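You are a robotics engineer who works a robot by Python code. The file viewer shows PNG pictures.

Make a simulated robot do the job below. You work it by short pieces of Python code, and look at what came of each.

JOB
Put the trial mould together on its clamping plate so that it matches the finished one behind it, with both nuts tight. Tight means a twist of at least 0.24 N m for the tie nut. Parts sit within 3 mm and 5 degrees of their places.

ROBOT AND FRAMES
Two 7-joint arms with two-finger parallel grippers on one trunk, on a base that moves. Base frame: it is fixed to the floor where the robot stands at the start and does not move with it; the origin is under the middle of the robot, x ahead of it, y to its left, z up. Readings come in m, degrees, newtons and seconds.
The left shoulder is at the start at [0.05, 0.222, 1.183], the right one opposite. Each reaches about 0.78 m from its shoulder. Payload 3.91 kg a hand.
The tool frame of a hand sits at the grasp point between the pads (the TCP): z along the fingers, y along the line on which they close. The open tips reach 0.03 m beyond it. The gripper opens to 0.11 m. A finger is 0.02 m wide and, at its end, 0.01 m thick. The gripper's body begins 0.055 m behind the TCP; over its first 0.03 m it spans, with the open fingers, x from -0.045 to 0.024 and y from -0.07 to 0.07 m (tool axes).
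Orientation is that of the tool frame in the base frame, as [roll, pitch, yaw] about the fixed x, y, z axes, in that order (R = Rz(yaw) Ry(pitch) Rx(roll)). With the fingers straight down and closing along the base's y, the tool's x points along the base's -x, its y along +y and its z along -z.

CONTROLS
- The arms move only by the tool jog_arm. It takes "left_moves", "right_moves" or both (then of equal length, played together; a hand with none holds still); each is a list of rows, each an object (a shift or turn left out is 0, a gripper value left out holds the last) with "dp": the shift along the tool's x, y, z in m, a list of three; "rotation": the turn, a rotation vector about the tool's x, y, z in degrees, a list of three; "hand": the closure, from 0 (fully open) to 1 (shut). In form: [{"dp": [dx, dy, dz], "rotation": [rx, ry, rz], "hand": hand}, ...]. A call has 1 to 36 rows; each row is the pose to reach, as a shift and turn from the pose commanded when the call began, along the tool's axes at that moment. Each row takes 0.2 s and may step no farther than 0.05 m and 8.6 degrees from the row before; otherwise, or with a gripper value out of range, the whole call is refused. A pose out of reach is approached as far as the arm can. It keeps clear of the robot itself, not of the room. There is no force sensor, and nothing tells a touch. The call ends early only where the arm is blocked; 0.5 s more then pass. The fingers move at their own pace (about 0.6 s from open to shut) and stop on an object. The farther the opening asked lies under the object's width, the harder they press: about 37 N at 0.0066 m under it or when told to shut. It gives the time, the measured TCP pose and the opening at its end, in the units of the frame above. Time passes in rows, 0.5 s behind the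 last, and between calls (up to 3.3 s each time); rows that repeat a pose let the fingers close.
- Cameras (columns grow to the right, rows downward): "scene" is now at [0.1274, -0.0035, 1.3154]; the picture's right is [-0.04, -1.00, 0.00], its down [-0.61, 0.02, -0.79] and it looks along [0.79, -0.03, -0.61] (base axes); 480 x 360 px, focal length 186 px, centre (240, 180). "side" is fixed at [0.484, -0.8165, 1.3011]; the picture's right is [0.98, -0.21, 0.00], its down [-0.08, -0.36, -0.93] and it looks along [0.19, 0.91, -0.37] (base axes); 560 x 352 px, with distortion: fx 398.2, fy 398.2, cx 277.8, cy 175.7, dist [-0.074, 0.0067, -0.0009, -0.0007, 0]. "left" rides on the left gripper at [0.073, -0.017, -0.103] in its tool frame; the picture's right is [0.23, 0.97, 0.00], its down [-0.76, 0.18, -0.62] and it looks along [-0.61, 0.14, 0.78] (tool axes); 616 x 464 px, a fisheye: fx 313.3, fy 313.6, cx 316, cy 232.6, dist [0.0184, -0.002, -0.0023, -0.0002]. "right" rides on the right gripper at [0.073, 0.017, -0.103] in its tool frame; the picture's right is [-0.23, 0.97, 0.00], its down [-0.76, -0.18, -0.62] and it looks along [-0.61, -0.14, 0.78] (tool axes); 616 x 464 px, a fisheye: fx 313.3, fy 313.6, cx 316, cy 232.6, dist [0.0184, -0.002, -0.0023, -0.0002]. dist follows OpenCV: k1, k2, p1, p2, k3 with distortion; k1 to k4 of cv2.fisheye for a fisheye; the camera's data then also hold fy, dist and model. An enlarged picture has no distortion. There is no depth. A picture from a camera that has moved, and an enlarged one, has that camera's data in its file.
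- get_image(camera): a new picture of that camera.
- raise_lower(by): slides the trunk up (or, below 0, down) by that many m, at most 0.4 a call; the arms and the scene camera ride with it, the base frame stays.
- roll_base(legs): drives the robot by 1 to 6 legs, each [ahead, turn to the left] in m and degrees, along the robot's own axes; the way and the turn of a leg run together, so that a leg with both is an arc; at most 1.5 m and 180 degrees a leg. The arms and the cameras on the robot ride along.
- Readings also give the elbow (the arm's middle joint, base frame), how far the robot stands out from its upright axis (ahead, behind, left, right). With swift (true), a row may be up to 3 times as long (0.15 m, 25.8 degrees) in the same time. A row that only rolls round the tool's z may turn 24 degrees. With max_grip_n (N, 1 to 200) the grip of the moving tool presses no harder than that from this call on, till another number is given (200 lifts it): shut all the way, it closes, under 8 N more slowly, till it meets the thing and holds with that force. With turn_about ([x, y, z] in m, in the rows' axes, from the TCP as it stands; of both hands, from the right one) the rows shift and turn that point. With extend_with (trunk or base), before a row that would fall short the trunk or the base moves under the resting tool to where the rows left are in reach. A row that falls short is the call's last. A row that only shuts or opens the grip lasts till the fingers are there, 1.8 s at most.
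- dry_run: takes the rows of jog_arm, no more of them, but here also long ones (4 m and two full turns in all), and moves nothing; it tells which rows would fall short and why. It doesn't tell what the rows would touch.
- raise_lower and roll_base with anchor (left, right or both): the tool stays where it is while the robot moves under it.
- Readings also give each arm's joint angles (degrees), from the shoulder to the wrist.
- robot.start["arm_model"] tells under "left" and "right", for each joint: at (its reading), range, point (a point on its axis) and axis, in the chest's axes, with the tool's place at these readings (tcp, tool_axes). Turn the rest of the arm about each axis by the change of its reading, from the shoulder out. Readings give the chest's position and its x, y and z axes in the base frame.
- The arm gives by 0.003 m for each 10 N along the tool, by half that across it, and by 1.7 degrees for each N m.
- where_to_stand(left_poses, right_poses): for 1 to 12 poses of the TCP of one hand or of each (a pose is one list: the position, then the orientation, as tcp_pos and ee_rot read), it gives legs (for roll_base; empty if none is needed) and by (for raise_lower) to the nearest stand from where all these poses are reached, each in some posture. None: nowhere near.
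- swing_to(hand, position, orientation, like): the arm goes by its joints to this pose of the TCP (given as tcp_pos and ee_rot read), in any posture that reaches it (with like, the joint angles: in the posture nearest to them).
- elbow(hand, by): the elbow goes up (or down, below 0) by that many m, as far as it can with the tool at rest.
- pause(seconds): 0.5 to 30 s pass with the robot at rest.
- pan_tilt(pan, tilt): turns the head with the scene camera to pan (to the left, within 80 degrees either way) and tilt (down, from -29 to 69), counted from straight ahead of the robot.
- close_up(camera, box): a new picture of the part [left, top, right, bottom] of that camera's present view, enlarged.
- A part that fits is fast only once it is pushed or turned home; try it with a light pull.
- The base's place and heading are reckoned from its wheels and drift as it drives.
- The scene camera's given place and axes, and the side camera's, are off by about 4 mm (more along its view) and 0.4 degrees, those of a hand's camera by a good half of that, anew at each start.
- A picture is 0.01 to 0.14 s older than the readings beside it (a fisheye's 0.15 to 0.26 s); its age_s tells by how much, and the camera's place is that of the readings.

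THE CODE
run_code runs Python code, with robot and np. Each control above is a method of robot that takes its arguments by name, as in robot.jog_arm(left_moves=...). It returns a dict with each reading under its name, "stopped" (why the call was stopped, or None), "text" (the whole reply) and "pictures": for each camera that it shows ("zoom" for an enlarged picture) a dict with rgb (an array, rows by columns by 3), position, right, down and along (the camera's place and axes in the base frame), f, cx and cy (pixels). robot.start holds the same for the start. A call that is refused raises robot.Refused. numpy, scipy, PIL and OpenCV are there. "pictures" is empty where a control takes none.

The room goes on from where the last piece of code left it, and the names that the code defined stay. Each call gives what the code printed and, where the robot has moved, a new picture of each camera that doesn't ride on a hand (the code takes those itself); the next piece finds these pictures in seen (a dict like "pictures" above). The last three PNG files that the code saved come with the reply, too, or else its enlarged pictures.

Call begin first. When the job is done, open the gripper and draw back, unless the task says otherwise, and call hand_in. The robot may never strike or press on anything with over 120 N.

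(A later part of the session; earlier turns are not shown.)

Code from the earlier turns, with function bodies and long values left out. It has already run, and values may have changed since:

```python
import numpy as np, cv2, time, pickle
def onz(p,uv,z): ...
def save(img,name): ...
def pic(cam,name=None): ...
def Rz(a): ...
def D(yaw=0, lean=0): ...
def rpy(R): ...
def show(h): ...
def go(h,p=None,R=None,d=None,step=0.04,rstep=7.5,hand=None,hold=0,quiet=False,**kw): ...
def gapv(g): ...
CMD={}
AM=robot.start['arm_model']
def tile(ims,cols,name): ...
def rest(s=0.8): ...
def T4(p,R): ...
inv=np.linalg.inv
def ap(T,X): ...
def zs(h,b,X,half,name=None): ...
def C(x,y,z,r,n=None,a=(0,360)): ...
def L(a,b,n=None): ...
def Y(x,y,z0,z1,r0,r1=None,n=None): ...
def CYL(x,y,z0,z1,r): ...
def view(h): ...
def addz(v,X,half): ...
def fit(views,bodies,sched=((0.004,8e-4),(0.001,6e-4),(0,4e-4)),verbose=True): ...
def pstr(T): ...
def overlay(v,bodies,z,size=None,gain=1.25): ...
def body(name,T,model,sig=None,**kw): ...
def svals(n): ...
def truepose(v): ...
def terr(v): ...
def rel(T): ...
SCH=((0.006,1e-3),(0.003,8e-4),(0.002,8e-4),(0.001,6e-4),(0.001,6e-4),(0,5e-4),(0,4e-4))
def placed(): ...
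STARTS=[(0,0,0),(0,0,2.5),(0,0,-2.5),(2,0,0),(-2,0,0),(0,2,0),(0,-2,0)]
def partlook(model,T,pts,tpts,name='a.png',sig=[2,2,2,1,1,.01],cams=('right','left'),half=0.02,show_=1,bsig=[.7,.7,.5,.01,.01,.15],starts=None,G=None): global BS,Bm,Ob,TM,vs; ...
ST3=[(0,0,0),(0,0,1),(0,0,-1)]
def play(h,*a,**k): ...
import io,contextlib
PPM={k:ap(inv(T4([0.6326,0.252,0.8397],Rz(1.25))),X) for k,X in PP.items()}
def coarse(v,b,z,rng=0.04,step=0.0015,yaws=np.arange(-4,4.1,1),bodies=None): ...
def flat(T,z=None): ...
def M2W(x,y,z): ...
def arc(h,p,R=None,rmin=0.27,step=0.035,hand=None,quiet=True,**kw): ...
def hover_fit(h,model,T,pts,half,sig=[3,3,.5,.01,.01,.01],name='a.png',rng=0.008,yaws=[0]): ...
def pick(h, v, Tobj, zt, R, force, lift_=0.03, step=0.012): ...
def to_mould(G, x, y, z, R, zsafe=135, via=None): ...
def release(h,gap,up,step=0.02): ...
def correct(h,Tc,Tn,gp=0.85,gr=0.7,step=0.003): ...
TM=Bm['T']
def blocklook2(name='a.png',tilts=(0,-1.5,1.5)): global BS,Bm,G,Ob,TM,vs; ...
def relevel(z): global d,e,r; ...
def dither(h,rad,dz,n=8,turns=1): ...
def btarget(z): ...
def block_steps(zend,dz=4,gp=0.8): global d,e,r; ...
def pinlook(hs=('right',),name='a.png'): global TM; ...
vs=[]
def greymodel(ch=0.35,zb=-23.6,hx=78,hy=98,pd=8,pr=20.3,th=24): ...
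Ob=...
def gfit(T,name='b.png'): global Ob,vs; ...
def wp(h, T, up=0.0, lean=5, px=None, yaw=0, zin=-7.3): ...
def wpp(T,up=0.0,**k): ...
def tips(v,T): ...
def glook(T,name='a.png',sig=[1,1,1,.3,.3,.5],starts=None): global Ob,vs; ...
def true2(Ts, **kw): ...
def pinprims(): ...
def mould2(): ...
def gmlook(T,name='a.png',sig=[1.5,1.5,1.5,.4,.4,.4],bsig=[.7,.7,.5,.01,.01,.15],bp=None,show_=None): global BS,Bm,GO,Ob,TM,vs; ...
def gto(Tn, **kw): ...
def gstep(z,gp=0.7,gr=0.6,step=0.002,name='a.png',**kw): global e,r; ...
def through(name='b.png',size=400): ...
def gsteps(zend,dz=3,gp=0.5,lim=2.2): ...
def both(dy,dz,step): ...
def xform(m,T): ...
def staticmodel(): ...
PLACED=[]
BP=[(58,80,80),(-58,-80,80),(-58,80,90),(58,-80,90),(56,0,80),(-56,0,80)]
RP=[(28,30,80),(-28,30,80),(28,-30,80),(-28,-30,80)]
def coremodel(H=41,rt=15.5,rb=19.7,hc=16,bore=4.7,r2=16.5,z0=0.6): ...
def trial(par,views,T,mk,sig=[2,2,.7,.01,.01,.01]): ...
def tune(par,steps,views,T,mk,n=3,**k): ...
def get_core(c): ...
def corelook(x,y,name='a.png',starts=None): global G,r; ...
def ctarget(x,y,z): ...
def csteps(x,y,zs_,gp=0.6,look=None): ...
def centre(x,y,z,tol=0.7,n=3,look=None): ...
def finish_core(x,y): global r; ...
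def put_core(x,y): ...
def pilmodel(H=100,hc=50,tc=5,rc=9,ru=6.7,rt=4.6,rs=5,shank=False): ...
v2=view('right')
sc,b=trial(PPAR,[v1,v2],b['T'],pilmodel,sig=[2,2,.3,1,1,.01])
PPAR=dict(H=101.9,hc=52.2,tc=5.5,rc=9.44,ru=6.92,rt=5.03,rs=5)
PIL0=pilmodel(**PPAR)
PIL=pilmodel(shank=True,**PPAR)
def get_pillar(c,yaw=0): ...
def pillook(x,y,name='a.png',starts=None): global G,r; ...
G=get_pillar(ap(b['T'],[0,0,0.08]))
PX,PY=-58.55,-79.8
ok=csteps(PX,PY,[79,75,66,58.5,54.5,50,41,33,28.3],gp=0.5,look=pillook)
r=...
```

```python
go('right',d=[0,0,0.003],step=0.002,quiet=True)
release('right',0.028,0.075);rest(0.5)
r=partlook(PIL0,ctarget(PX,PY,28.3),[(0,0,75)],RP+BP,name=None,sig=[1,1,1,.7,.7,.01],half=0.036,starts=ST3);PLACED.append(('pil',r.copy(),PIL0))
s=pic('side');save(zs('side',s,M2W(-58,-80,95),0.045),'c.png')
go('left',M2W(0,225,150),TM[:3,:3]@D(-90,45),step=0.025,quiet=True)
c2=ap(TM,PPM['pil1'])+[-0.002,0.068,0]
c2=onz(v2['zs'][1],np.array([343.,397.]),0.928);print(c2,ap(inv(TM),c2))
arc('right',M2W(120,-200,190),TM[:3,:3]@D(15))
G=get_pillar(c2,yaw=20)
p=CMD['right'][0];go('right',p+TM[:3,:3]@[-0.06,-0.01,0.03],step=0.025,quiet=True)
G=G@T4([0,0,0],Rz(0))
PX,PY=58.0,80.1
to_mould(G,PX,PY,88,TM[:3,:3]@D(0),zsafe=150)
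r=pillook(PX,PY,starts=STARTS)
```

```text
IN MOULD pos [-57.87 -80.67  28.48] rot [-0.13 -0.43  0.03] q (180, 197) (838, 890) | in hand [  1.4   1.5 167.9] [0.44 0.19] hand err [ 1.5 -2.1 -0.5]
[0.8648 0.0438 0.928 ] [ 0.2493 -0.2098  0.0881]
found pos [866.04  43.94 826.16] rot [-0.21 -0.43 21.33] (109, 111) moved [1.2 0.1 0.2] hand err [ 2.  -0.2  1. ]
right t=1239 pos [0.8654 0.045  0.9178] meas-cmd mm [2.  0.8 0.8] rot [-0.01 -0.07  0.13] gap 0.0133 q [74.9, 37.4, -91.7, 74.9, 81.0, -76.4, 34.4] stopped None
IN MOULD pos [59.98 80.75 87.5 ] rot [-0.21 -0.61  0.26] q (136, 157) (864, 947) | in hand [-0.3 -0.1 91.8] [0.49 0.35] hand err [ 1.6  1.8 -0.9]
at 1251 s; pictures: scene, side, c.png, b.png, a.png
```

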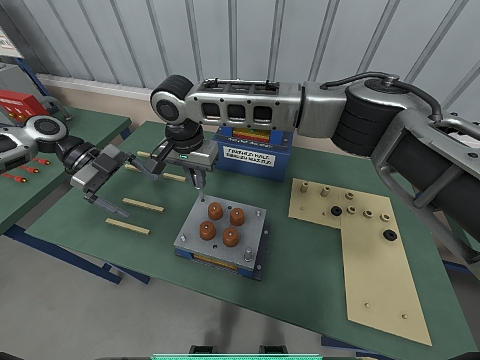

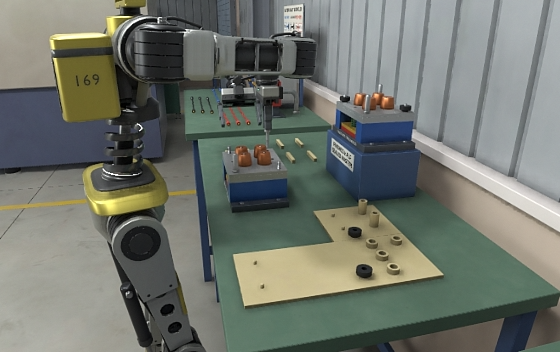

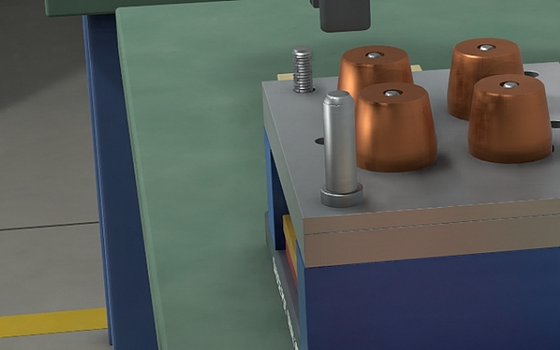

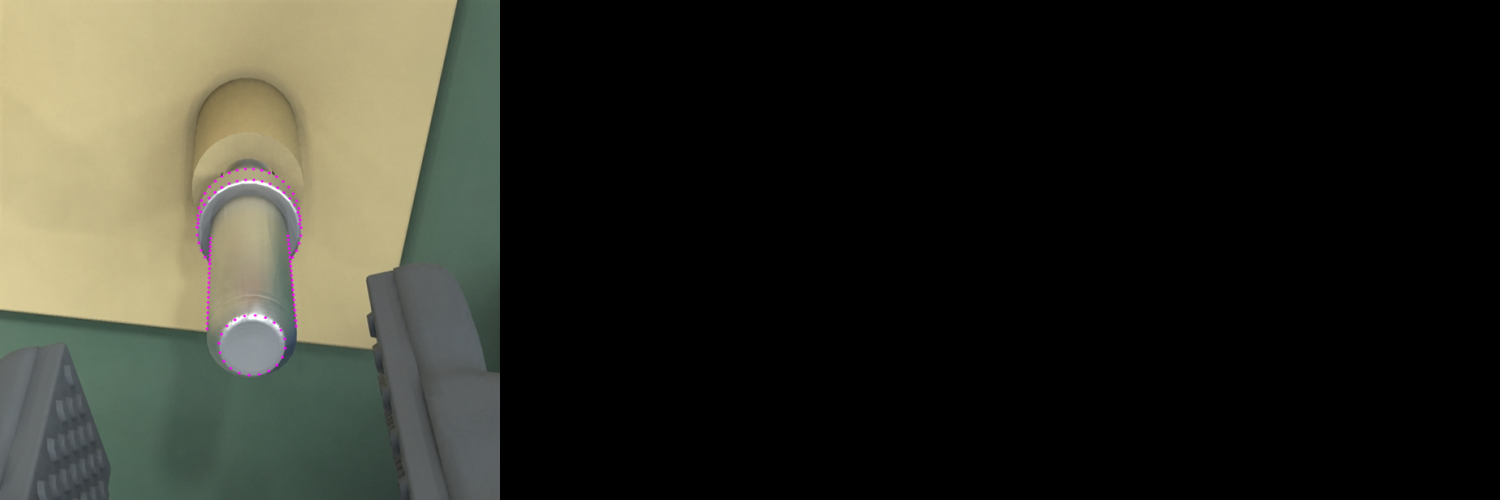

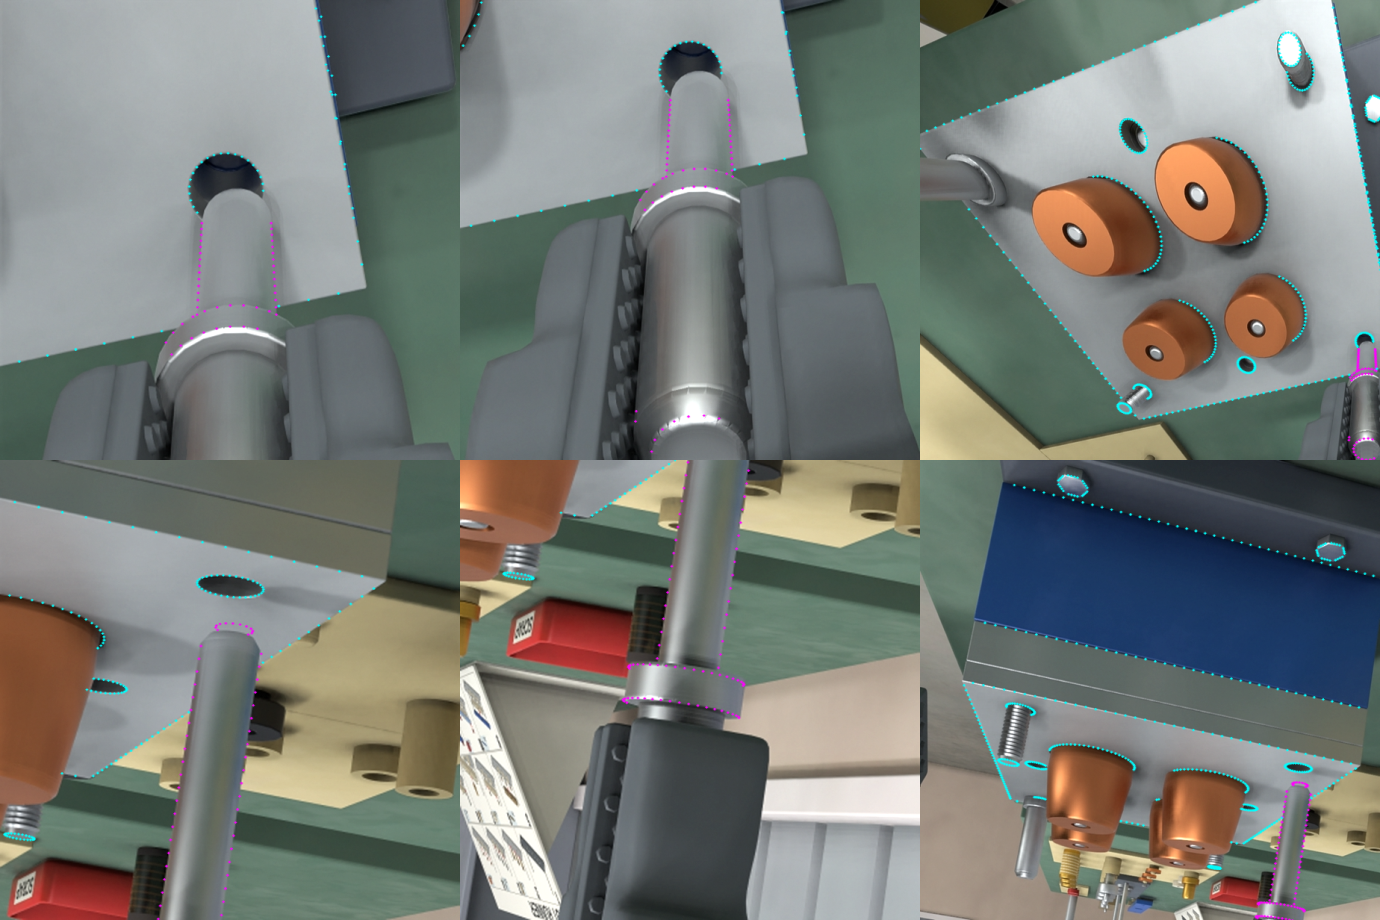

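```python
centre(PX,PY,83,look=pillook)
ok=csteps(PX,PY,[78,74,66,57.5,53.5,49.5,41,33,28.5],gp=0.5,look=pillook);print(ok)
```

```text
IN MOULD pos [58.97 79.42 81.94] rot [-0.11  0.22 -0.05] q (145, 164) (794, 880) | in hand [ 0.1  0.1 91.9] [-0.09  0.13] hand err [ 2.6  1.1 -1.6]
IN MOULD pos [58.6  78.98 82.44] rot [-0.21 -0.23 -0.06] q (130, 156) (849, 916) | in hand [-0.3 -0.  92.2] [0.35 0.22] hand err [ 2.5  0.6 -2.1]
IN MOULD pos [58.13 80.07 84.22] rot [-0.12  0.08 -0.05] q (143, 164) (833, 917) | in hand [ 0.   0.1 91.8] [0.07 0.17] hand err [ 2.2  0.9 -1.3]
IN MOULD pos [58.26 79.85 78.72] rot [ 0.25  0.12 -0.02] q (138, 155) (801, 890) | in hand [-0.   0.1 91.8] [0.19 0.19] hand err [ 2.7  0.3 -0.5]
IN MOULD pos [58.37 79.11 73.7 ] rot [ 0.18 -0.34 -0.05] q (130, 141) (825, 889) | in hand [-0.2  0.  91.7] [0.38 0.29] hand err [ 1.8 -0.6 -1. ]
IN MOULD pos [57.97 79.99 66.07] rot [0.31 0.12 0.01] q (112, 126) (797, 867) | in hand [-0.1  0.2 91.8] [0.09 0.11] hand err [ 2.  -0.7 -0.6]
IN MOULD pos [58.92 79.93 57.95] rot [-0.09  0.19  0.01] q (80, 94) (814, 918) | in hand [-0.1  0.2 91.9] [-0.03  0.02] hand err [3.  0.5 0.1]
IN MOULD pos [58.63 79.6  53.13] rot [-0.2  -0.35  0.03] q (75, 85) (841, 908) | in hand [-0.6  0.  92.3] [0.52 0.17] hand err [ 2.1  0.  -0.5]
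IN MOULD pos [58.55 79.77 49.02] rot [-0.18 -0.4   0.03] q (76, 91) (797, 894) | in hand [-0.7  0.  92.4] [0.51 0.15] hand err [ 2.1  0.5 -0.8]
IN MOULD pos [57.42 80.53 42.01] rot [ 0.7   0.69 -0.01] q (57, 70) (782, 870) | in hand [ 0.3  0.9 91.9] [-0.38 -0.4 ] hand err [ 2.2 -0.   0. ]
IN MOULD pos [57.56 80.13 32.51] rot [-0.09  0.49  0.05] q (52, 59) (718, 857) | in hand [ 0.2  0.7 92.2] [-0.4  -0.36] hand err [ 2.   0.6 -0.1]
IN MOULD pos [58.5  80.17 28.59] rot [ 0.09 -0.05  0.09] q (56, 65) (734, 878) | in hand [-0.1  0.5 92.2] [-0.12 -0.19] hand err [2.1 0.8 0. ]
True
at 1269 s; pictures: scene, side, a.png
```

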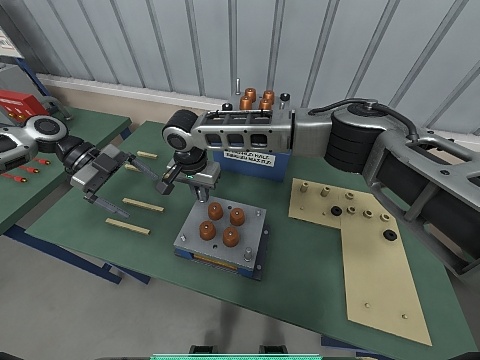

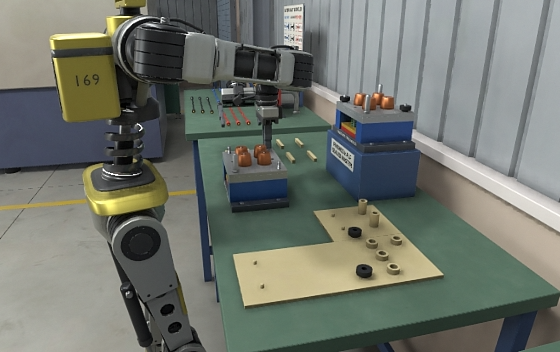

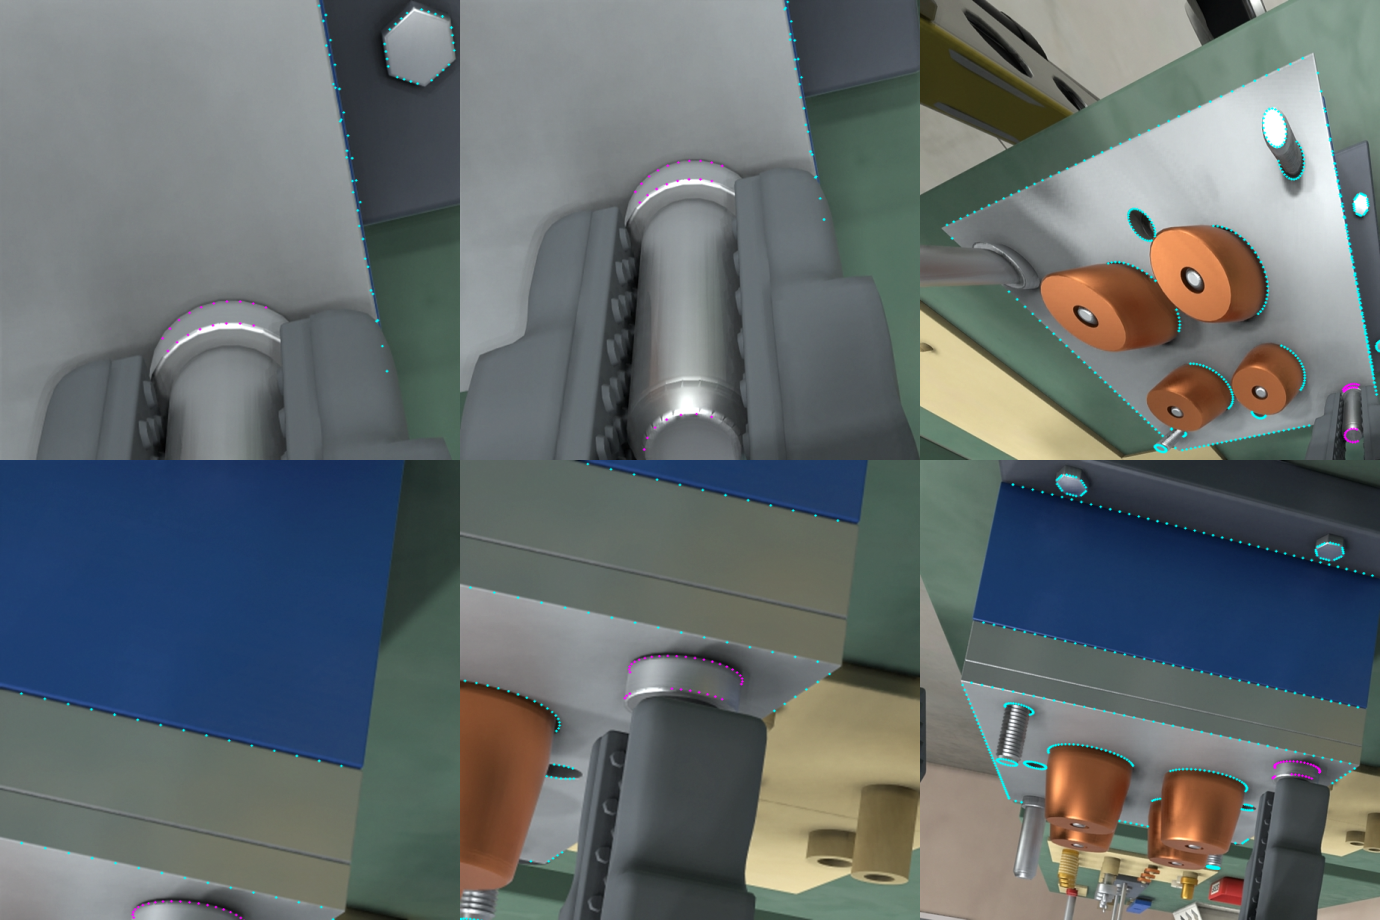

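```python
go('right',d=[0,0,-0.003],step=0.001,quiet=True);rest(0.5);r=pillook(PX,PY,None)
go('right',d=[0,0,0.003],step=0.002,quiet=True)
release('right',0.028,0.08);rest(0.5)
r=partlook(PIL0,ctarget(PX,PY,28.3),[(0,0,75)],RP+BP,name='c.png',sig=[1,1,1,.7,.7,.01],half=0.036,starts=ST3);PLACED.append(('pil',r.copy(),PIL0))
c=ap(TM,PPM['nut1'])
arc('right',M2W(90,-180,200),TM[:3,:3]@D(0),hand=gapv(0.06))
arc('right',c+[-0.055,0,0.085],TM[:3,:3]@D(0,28));rest(0.6)
v1=view('right');z1=addz(v1,c+[0,0,-0.008],0.028)
go('right',c+[0.03,0,0.085],TM[:3,:3]@D(0),quiet=True);rest(0.6)
v2=view('right');z2=addz(v2,c+[0,0,-0.008],0.028)
tile([np.clip((z['rgb']/255.)**0.55*255,0,255).astype(np.uint8) for z in(z1,z2)],2,'a.png')
s=pic('side');z=zs('side',s,ap(TM,PPM['nut2'])+[0,0,-0.008],0.03);z3=zs('side',s,c+[0,0,-0.008],0.03);tile([np.clip((q['rgb']/255.)**0.55*255,0,255).astype(np.uint8) for q in(z,z3)],2,'b.png')
```

```text
IN MOULD pos [58.95 79.78 28.31] rot [-0.14 -0.37  0.05] q (48, 56) (700, 831) | in hand [-0.5  0.2 91.9] [0.14 0.03] hand err [2.  0.5 2.4]
IN MOULD pos [59.05 79.76 28.34] rot [-0.05 -0.44 -0.01] q (197, 224) (788, 876) | in hand [ -0.1  -0.5 173. ] [ 0.25 -0.03] hand err [2.2 1.1 0.3]
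at 1284 s; pictures: scene, side, c.png, a.png, b.png
```

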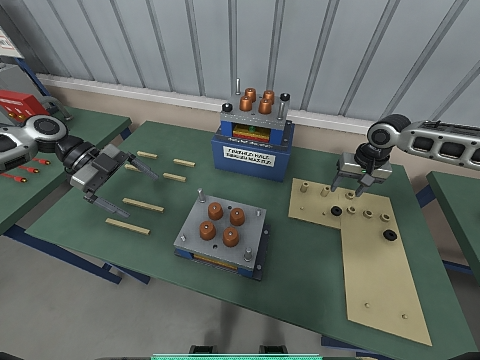

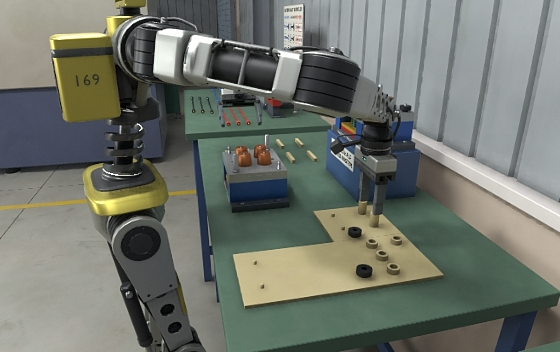

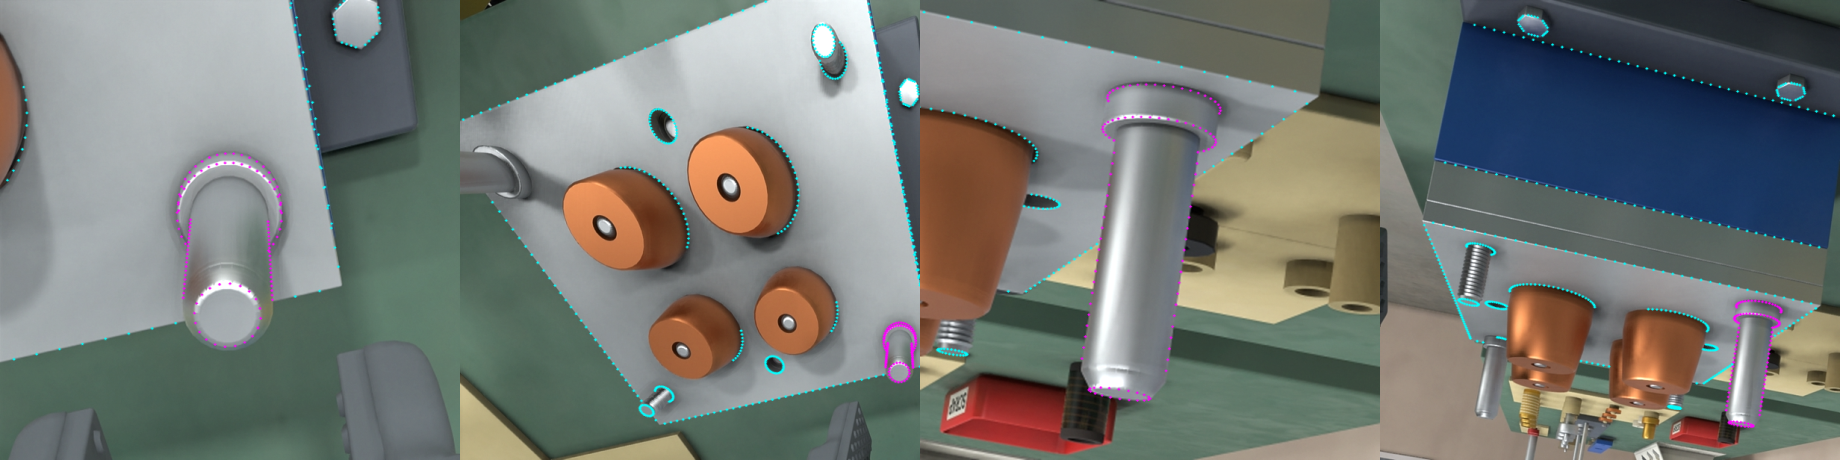

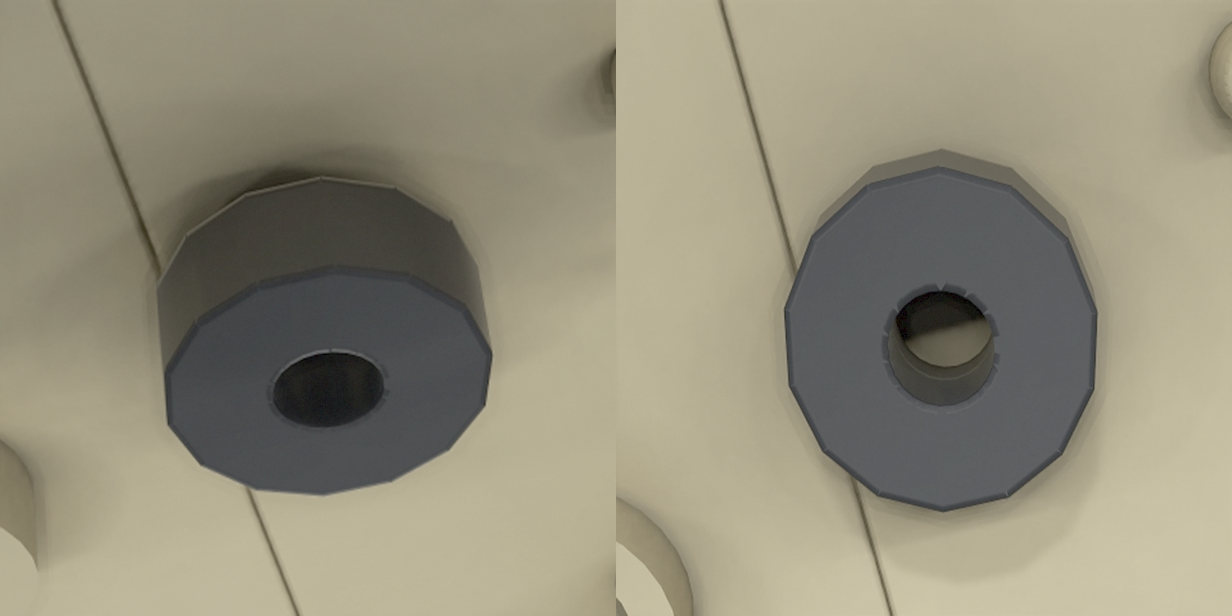

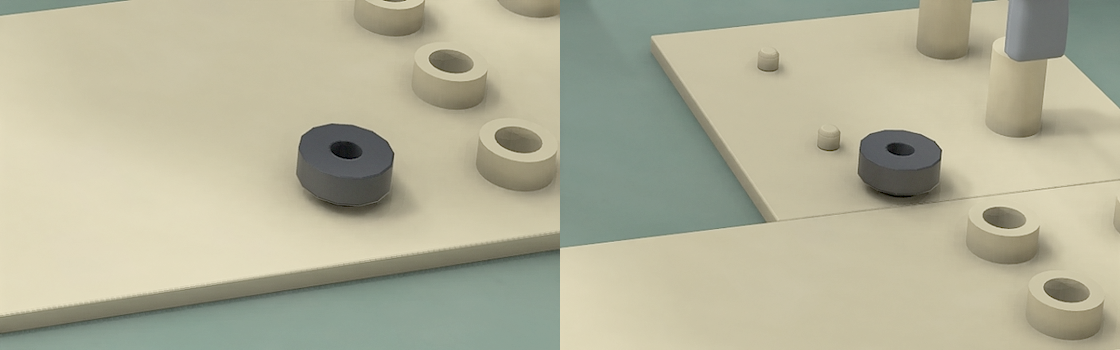

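```python
def POLY(z,R,n=14,k=4):
    # flats face +-y, corners lie on +-x
    a=np.radians(np.arange(n+1)*360/n);P=np.c_[R*np.cos(a),R*np.sin(a),a*0+z];return [L(P[i]*0.9+P[i+1]*0.1,P[i]*0.1+P[i+1]*0.9,k) for i in range(n)]
def nutmodel(H=18,R=16.3,hb=6,bore=5.5,rb=10,boss=False):
    P=[C(0,0,H,bore,28)]+POLY(H-0.4,R)+POLY(hb+0.4,R)
    if boss: P+=[C(0,0,0.4,rb,30),Y(0,0,0.8,hb-0.8,rb,n=4)]
    return P,[CYL(0,0,hb+0.4,H-0.4,R*0.975),CYL(0,0,0,hb,rb)]
T=T4([c[0],c[1],0.826],TM[:3,:3]);b=body('part',T,nutmodel(),[3,3,.5,.01,.01,5]);coarse(v2,b,z2,0.005,0.0004,np.arange(-13,13,1.5))
fit([v1,v2],[b],SCH[1:])
NPAR,b=tune(dict(H=18,R=16.3,hb=6,bore=5.5),dict(H=0.5,R=0.2,hb=0.5,bore=0.15),[v1,v2],b['T'],nutmodel,sig=[2,2,.3,.01,.01,3])
sc,b=trial(NPAR,[v1,v2],b['T'],nutmodel,sig=[2,2,.3,.01,.01,3]);tile([overlay(v,[b],v['zs'][0],gain=2) for v in(v1,v2)],2,'a.png')
print(AM['right']['range'],AM['left']['range'])
s=pic('side');save(zs('side',s,M2W(408,-95,228),0.035),'b.png')
```

```text
view right shift [-0.7  0.2  1.2] rot 0.36 {'part': '110/114'}
  view right shift [ 0.7 -0.2  2.4] rot 0.11 {'part': '108/110'}
  body part pos [803.95 -63.13 824.13] rot [-0.07 -0.06 13.2 ] sd [0.53 0.56 0.36 0.01 0.01 0.33]
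0.928 {'H': 17.0, 'R': 16.5, 'hb': 6, 'bore': 5.5} pos [805.06 -63.51 823.52] rot [-0.07 -0.07 13.19]
0.928 {'H': 17.0, 'R': 16.5, 'hb': 6, 'bore': 5.5} pos [805.06 -63.51 823.52] rot [-0.07 -0.07 13.19]
0.933 {'H': 17.21, 'R': 16.5, 'hb': 6, 'bore': 5.5} pos [805.15 -63.51 823.39] rot [-0.07 -0.07 13.19]
[[-66.0, 170.0], [-23.0, 147.0], [-147.0, 147.0], [2.0, 144.0], [-164.0, 164.0], [-115.0, 115.0], [-172.0, 172.0]] [[-66.0, 170.0], [-23.0, 147.0], [-147.0, 147.0], [2.0, 144.0], [-164.0, 164.0], [-115.0, 115.0], [-172.0, 172.0]]
at 1284 s; pictures: a.png, b.png
```

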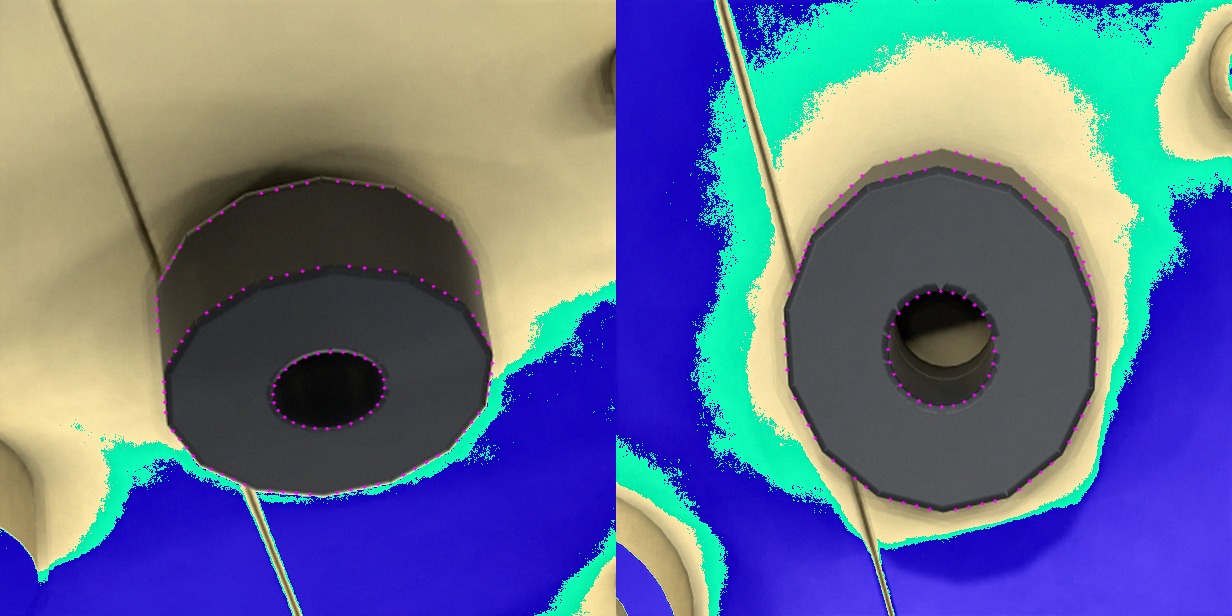

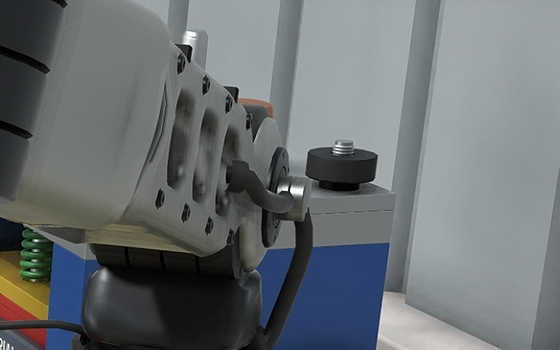

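```python
NPAR=dict(H=16,R=16.5,hb=4.8,bore=5.5)
NUT0=nutmodel(**NPAR);NUT=nutmodel(boss=True,**NPAR)
def get_nut(c,yaw0=None):
    R=TM[:3,:3]@D(0)
    arc('right',[c[0]+0.005,c[1],0.905],R,hand=gapv(0.048));rest(0.6)
    v,b=hover_fit('right',NUT0,T4([c[0],c[1],0.826],TM[:3,:3]),[(0,0,10)],0.03,sig=[3,3,.5,.01,.01,4],name='b.png',rng=0.006,yaws=np.arange(-13,13,1.5))
    assert b['q'][0]>0.7*b['q'][1]
    T=flat(b['T'],0.826)
    return pick('right',v,T,0.0365,T[:3,:3]@D(0),15,lift_=0.04,step=0.01)
def nutlook(x,y,name='a.png',starts=None):
    global G,r
    r=partlook(NUT,None,[(0,0,8)],RP+BP,name=name,sig=[1.0,1.0,1.2,1,1,2],half=0.028,G=G,starts=starts or ST3);G=inv(truepose(vs[0]))@Ob['T']
    return r
G=get_nut(b['T'][:3,3])
go('left',M2W(-30,215,135),TM[:3,:3]@D(-90,48),step=0.025,quiet=True)
to_mould(G,-58,80,107,TM[:3,:3]@D(0),zsafe=150)
r=nutlook(-58,80,starts=STARTS);show('right')
```

```text
found pos [804.39 -62.73 824.79] rot [ -0.04  -0.08 -12.33] (109, 112) moved [-0.8  0.8 -1.2] hand err [ 1.3 -1.1  2.1]
right t=1291 pos [ 0.8057 -0.062   0.8593] meas-cmd mm [ 2.3 -0.6 -1.1] rot [-0.18 -0.07  0.04] gap 0.0314 q [72.1, 56.2, -102.5, 91.7, 77.8, -63.0, 69.0] stopped None
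IN MOULD pos [-55.84  80.05 106.71] rot [-0.37 -0.43 -0.92] q (99, 123) (609, 655) | in hand [ 0.  -0.3 35.4] [0.65 0.38] hand err [ 1.9  0.4 -1. ]
right t=1304 pos [0.5528 0.3261 0.9807] meas-cmd mm [ 2.  -0.9 -1.8] rot [ 0.06  0.07 -0.24] gap 0.0314 q [84.2, -10.2, -98.6, 89.6, 84.4, -82.6, 116.3] stopped None
at 1304 s; pictures: scene, side, b.png, a.png
```

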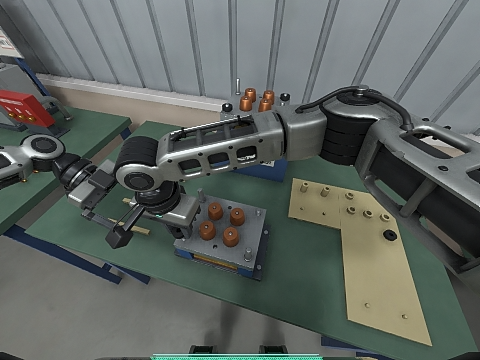

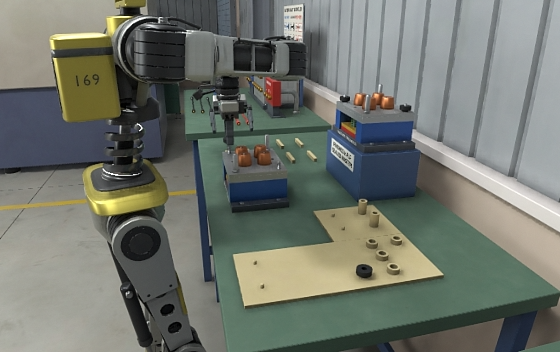

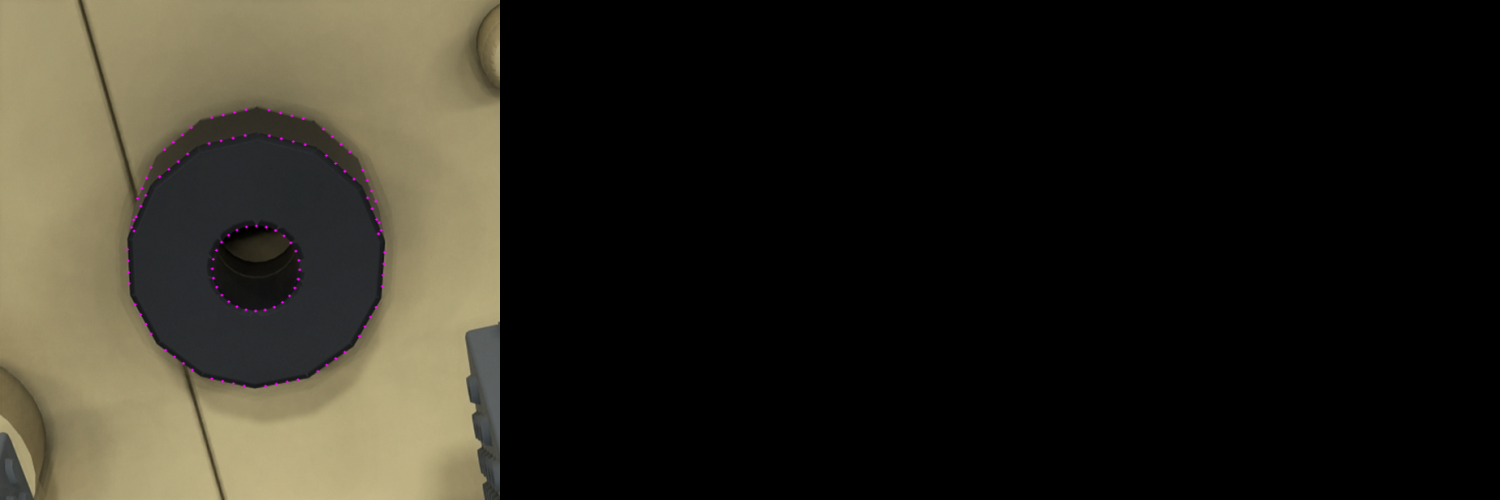

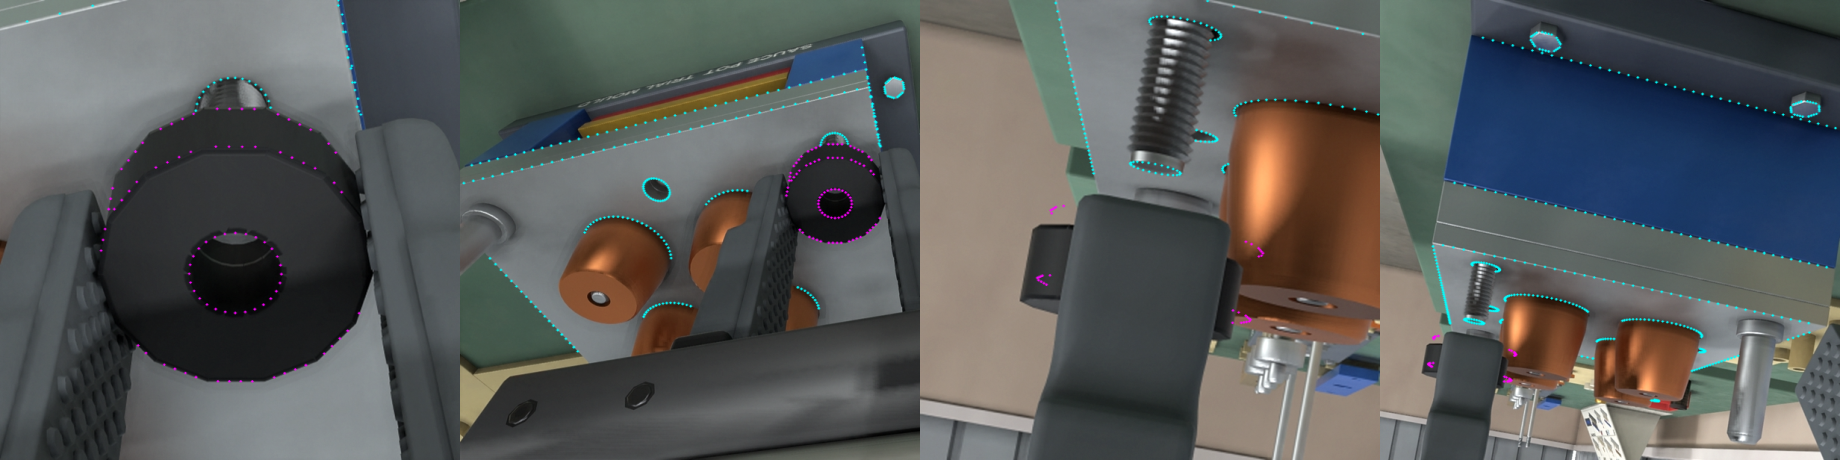

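```python
def spin(deg,dz=0.0,axis=None,rstep=20,hand=None,tail=0,**kw):
    # turns the right hand about the vertical through axis (default: the TCP); deg<0 is clockwise from above
    p0,Rc=CMD['right'];a=p0 if axis is None else np.array([axis[0],axis[1],p0[2]]);s=svals(int(np.ceil(abs(deg)/rstep)))
    poses=[(a+Rz(deg*t)@(p0-a)+[0,0,dz*t],Rz(deg*t)@Rc) for t in s];ts=list(s);i=0;t0=0
    while i<len(poses):
        j=i
        while j<len(poses) and abs(deg*(ts[j]-t0))<170: j+=1
        ch=poses[i:j];r_=play('right',ch,None if hand is None else [hand]*len(ch),**kw);t0=ts[j-1];i=j
    return r_
p0,Rc=CMD['right']
print(robot.dry_run(right_moves=[{'dp':[0,0,0],'rotation':[0,0,-a]} for a in range(30,271,30)])['text'])
go('right',d=[0,0,0.004],quiet=True)
spin(270);rest(0.6);show('right')
r=nutlook(-58,80,starts=[(0,0,0),(0,0,3),(0,2,3),(0,-2,3),(2,0,3),(-2,0,3)])
```

```text
every row is in reach
right t=1309 pos [0.5534 0.3272 0.985 ] meas-cmd mm [ 2.6  0.2 -1.5] rot [ 0.18 -0.25 -0.04] gap 0.0314 q [88.6, -10.7, -101.2, 90.2, 88.4, -79.0, -153.1] stopped None
IN MOULD pos [-55.88  82.95 114.4 ] rot [  0.14   0.71 -90.93] q (160, 205) (546, 635) | in hand [ 1.8  0.5 31.9] [-0.45 -0.11] hand err [ 1.9  1.1 -0.8]
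at 1309 s; pictures: scene, side, a.png
```

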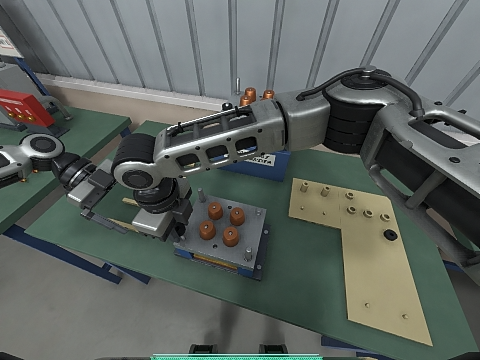

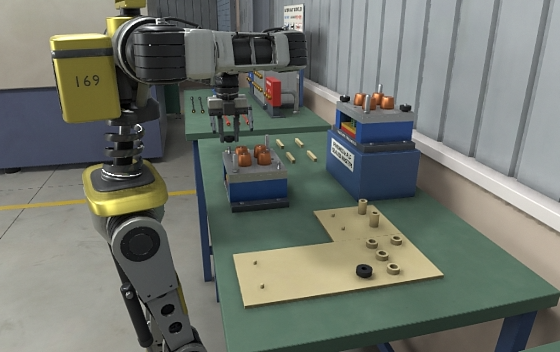

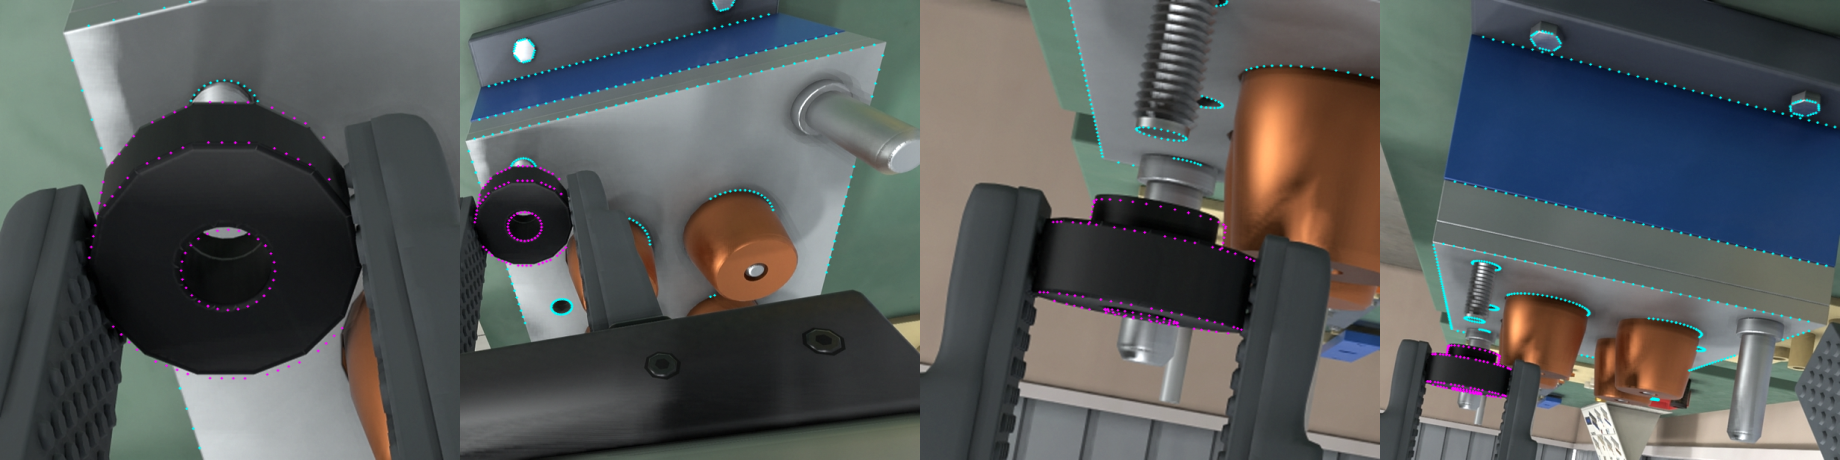

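```python
with contextlib.redirect_stdout(io.StringIO()):
    for v in vs: v['T']=v['T0'].copy()
    Bm=body('base',TM,staticmodel(),[.7,.7,.5,.01,.01,.15]);fit(vs,[Bm]+placed()+[dict(Ob,prims=[],sig=None,grow=0.002)],SCH[1:]);TM=Bm['T']
for v in vs: v['T0']=v['T'].copy();v['sig']=np.r_[[5e-5]*3,[1e-4]*3]
mk=lambda **k: nutmodel(boss=True,**k)
NPAR,b=tune(dict(H=16.5,R=16.0,hb=5,bore=5.3,rb=9.5),dict(H=0.4,R=0.15,hb=0.4,bore=0.15,rb=0.3),vs,Ob['T'],mk,sig=[2,2,2,1,1,3],n=3)
sc,b=trial(NPAR,vs,b['T'],mk,sig=[2,2,2,1,1,3]);tile([overlay(v,[b],v['zs'][0],gain=2.2) for v in vs],2,'a.png');print(rel(b['T']),pstr(inv(truepose(vs[0]))@b['T']))
```

```text
0.759 {'H': 16.9, 'R': 15.85, 'hb': 5, 'bore': 4.85, 'rb': 9.2} pos [552.85 330.3  953.01] rot [  0.13   0.63 -89.32]
0.777 {'H': 16.9, 'R': 15.85, 'hb': 5, 'bore': 4.94, 'rb': 9.38} pos [552.86 330.29 953.01] rot [  0.13   0.62 -89.3 ]
0.777 {'H': 16.9, 'R': 15.85, 'hb': 5, 'bore': 4.94, 'rb': 9.38} pos [552.86 330.29 953.01] rot [  0.13   0.62 -89.3 ]
pos [-56.43  83.22 113.63] rot [  0.08   0.67 -90.03] pos [ 2.19  0.08 32.46] rot [ 179.91   -0.4  -179.99]
at 1309 s; pictures: a.png
```

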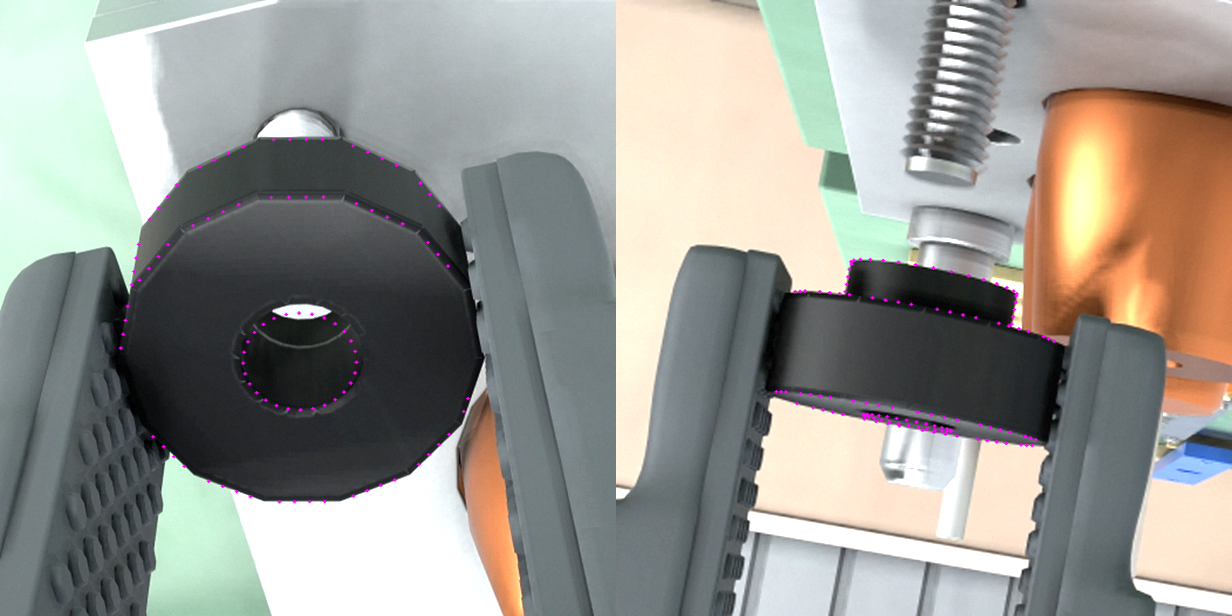

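```python
NPAR=dict(H=17,R=15.95,hb=5,bore=5.35,rb=9.45);NUT0=nutmodel(**NPAR);NUT=nutmodel(boss=True,**NPAR)
G=inv(truepose(vs[0]))@b['T'];Ob['T']=b['T']
def ntarget(x,y,z): return T4(M2W(x,y,z),Rz(rpy(Ob['T'][:3,:3])[2]))
def nstep(x,y,z,gp=0.8,gr=0.6,name='a.png'):
    correct('right',Ob['T'],ntarget(x,y,z),gp=gp,gr=gr,step=0.002);rest(0.5);return nutlook(x,y,name)
NX,NY=-58,80
r=nstep(NX,NY,107,gp=0.9)
for k in range(3):
    r=nstep(NX,NY,104.5)
    if np.hypot(r[0,3]*1e3-NX,r[1,3]*1e3-NY)<0.5: break
for z in(102.5,101,99.5,98):
    r=nstep(NX,NY,z,gp=0.5,gr=0.3)
    if terr(vs[0])[0][2]>0.8: break
```

```text
IN MOULD pos [-57.24  80.14 106.77] rot [ -0.19   0.22 -90.15] q (176, 213) (555, 645) | in hand [ 2.   0.1 32.9] [-0.6  -0.14] hand err [ 2.4  1.  -0.8]
IN MOULD pos [-56.99  80.3  103.82] rot [ -0.19   0.21 -90.15] q (175, 211) (536, 619) | in hand [ 2.   0.1 32.9] [-0.56 -0.18] hand err [ 3.2  1.2 -1.3]
IN MOULD pos [-57.93  79.99 104.62] rot [ -0.2    0.24 -90.28] q (177, 212) (531, 621) | in hand [ 2.   0.1 32.9] [-0.58 -0.15] hand err [ 3.1  0.9 -1.4]
IN MOULD pos [-57.99  79.82 104.18] rot [  0.11   0.07 -90.07] q (178, 212) (539, 624) | in hand [ 2.   0.1 32.9] [-0.65 -0.13] hand err [3.  0.9 0.3]
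IN MOULD pos [-58.53  79.65 100.14] rot [  0.19   0.01 -89.71] q (180, 213) (494, 591) | in hand [ 1.9  0.1 33. ] [-0.59 -0.16] hand err [ 2.4  0.7 -0.5]
IN MOULD pos [-58.55  79.66 100.13] rot [  0.19   0.01 -89.72] q (181, 213) (490, 591) | in hand [ 1.9  0.1 33. ] [-0.59 -0.16] hand err [2.1 0.5 0.2]
IN MOULD pos [-58.42  80.07  97.42] rot [  0.24  -0.09 -90.04] q (175, 211) (482, 573) | in hand [ 1.8  0.  33.1] [-0.57 -0.17] hand err [2.1 1.2 0. ]
at 1319 s; pictures: scene, side, a.png
```

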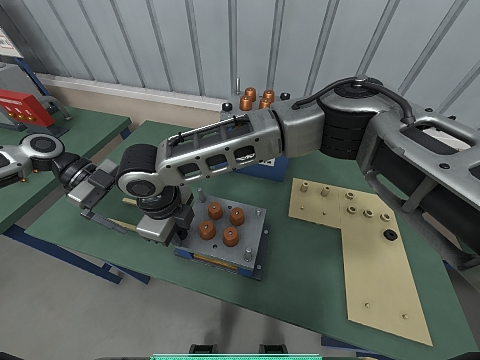

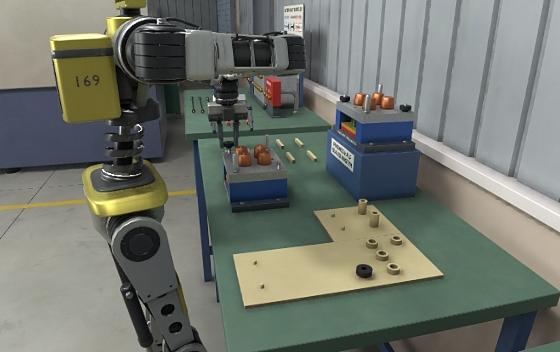

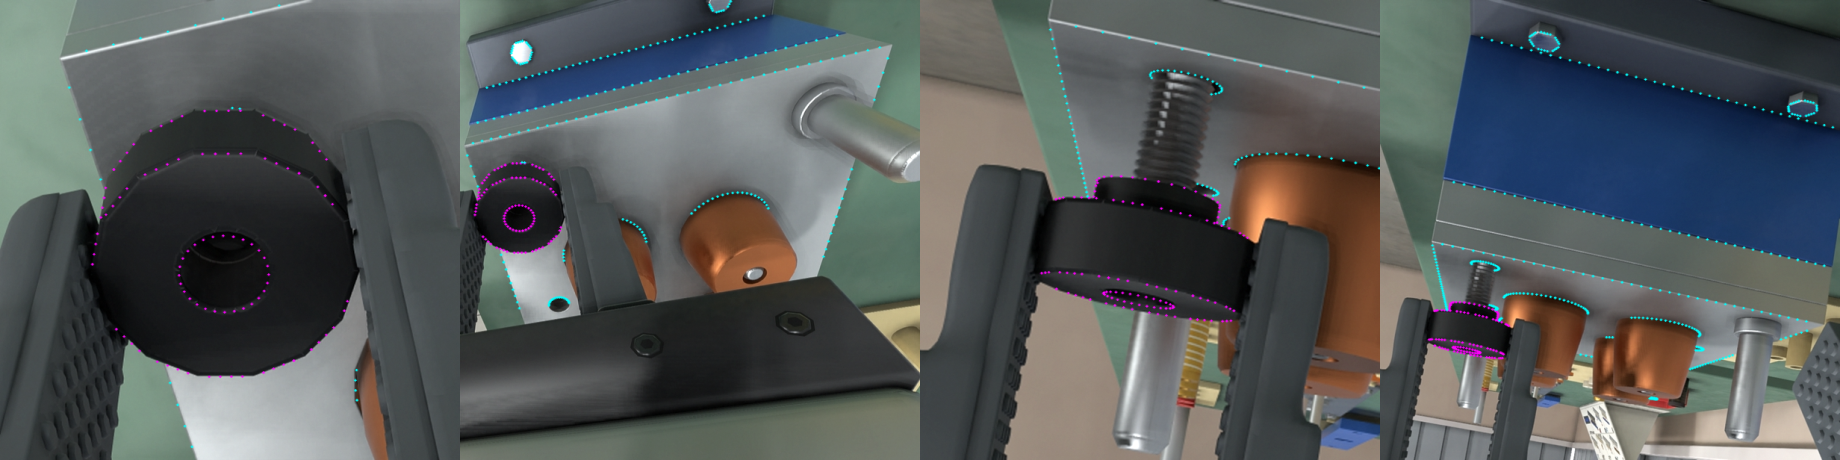

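```python
for k in range(7):
    z0=r[2,3]*1e3
    go('right',d=[0,0,-0.002],step=0.001,quiet=True);rest(0.5);r=nutlook(NX,NY)
    if terr(vs[0])[0][2]>1.3: break
```

```text
IN MOULD pos [-58.49  80.03  96.21] rot [  0.21  -0.01 -89.87] q (171, 211) (460, 539) | in hand [ 1.8  0.  33.1] [-0.57 -0.18] hand err [2.2 1.  0.9]
IN MOULD pos [-58.45  79.11  93.8 ] rot [  0.3    0.08 -90.08] q (173, 210) (440, 526) | in hand [ 1.9  0.1 33. ] [-0.6  -0.14] hand err [ 2.2 -0.2  0.3]
IN MOULD pos [-58.47  79.89  91.19] rot [  0.23  -0.04 -90.1 ] q (171, 211) (468, 541) | in hand [ 1.8  0.  33.2] [-0.61 -0.23] hand err [ 1.8  1.  -0.2]
IN MOULD pos [-58.65  79.73  89.95] rot [  0.17   0.03 -90.11] q (169, 208) (412, 499) | in hand [ 1.9  0.1 33. ] [-0.65 -0.14] hand err [1.9 0.5 0.4]
IN MOULD pos [-58.11  79.83  87.96] rot [  0.12   0.   -90.4 ] q (173, 209) (451, 511) | in hand [ 1.8  0.  33.1] [-0.62 -0.18] hand err [ 2.   0.3 -0.1]
IN MOULD pos [-58.01  79.77  85.49] rot [  0.14   0.42 -90.62] q (181, 208) (475, 558) | in hand [ 1.9  0.1 33.3] [-1.13 -0.12] hand err [2.2 0.6 0.2]
IN MOULD pos [-58.03  79.77  85.5 ] rot [  0.16   0.48 -90.25] q (180, 207) (466, 557) | in hand [ 1.9  0.1 33.3] [-1.06 -0.08] hand err [2.3 0.6 2.1]
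at 1330 s; pictures: scene, side, a.png
```

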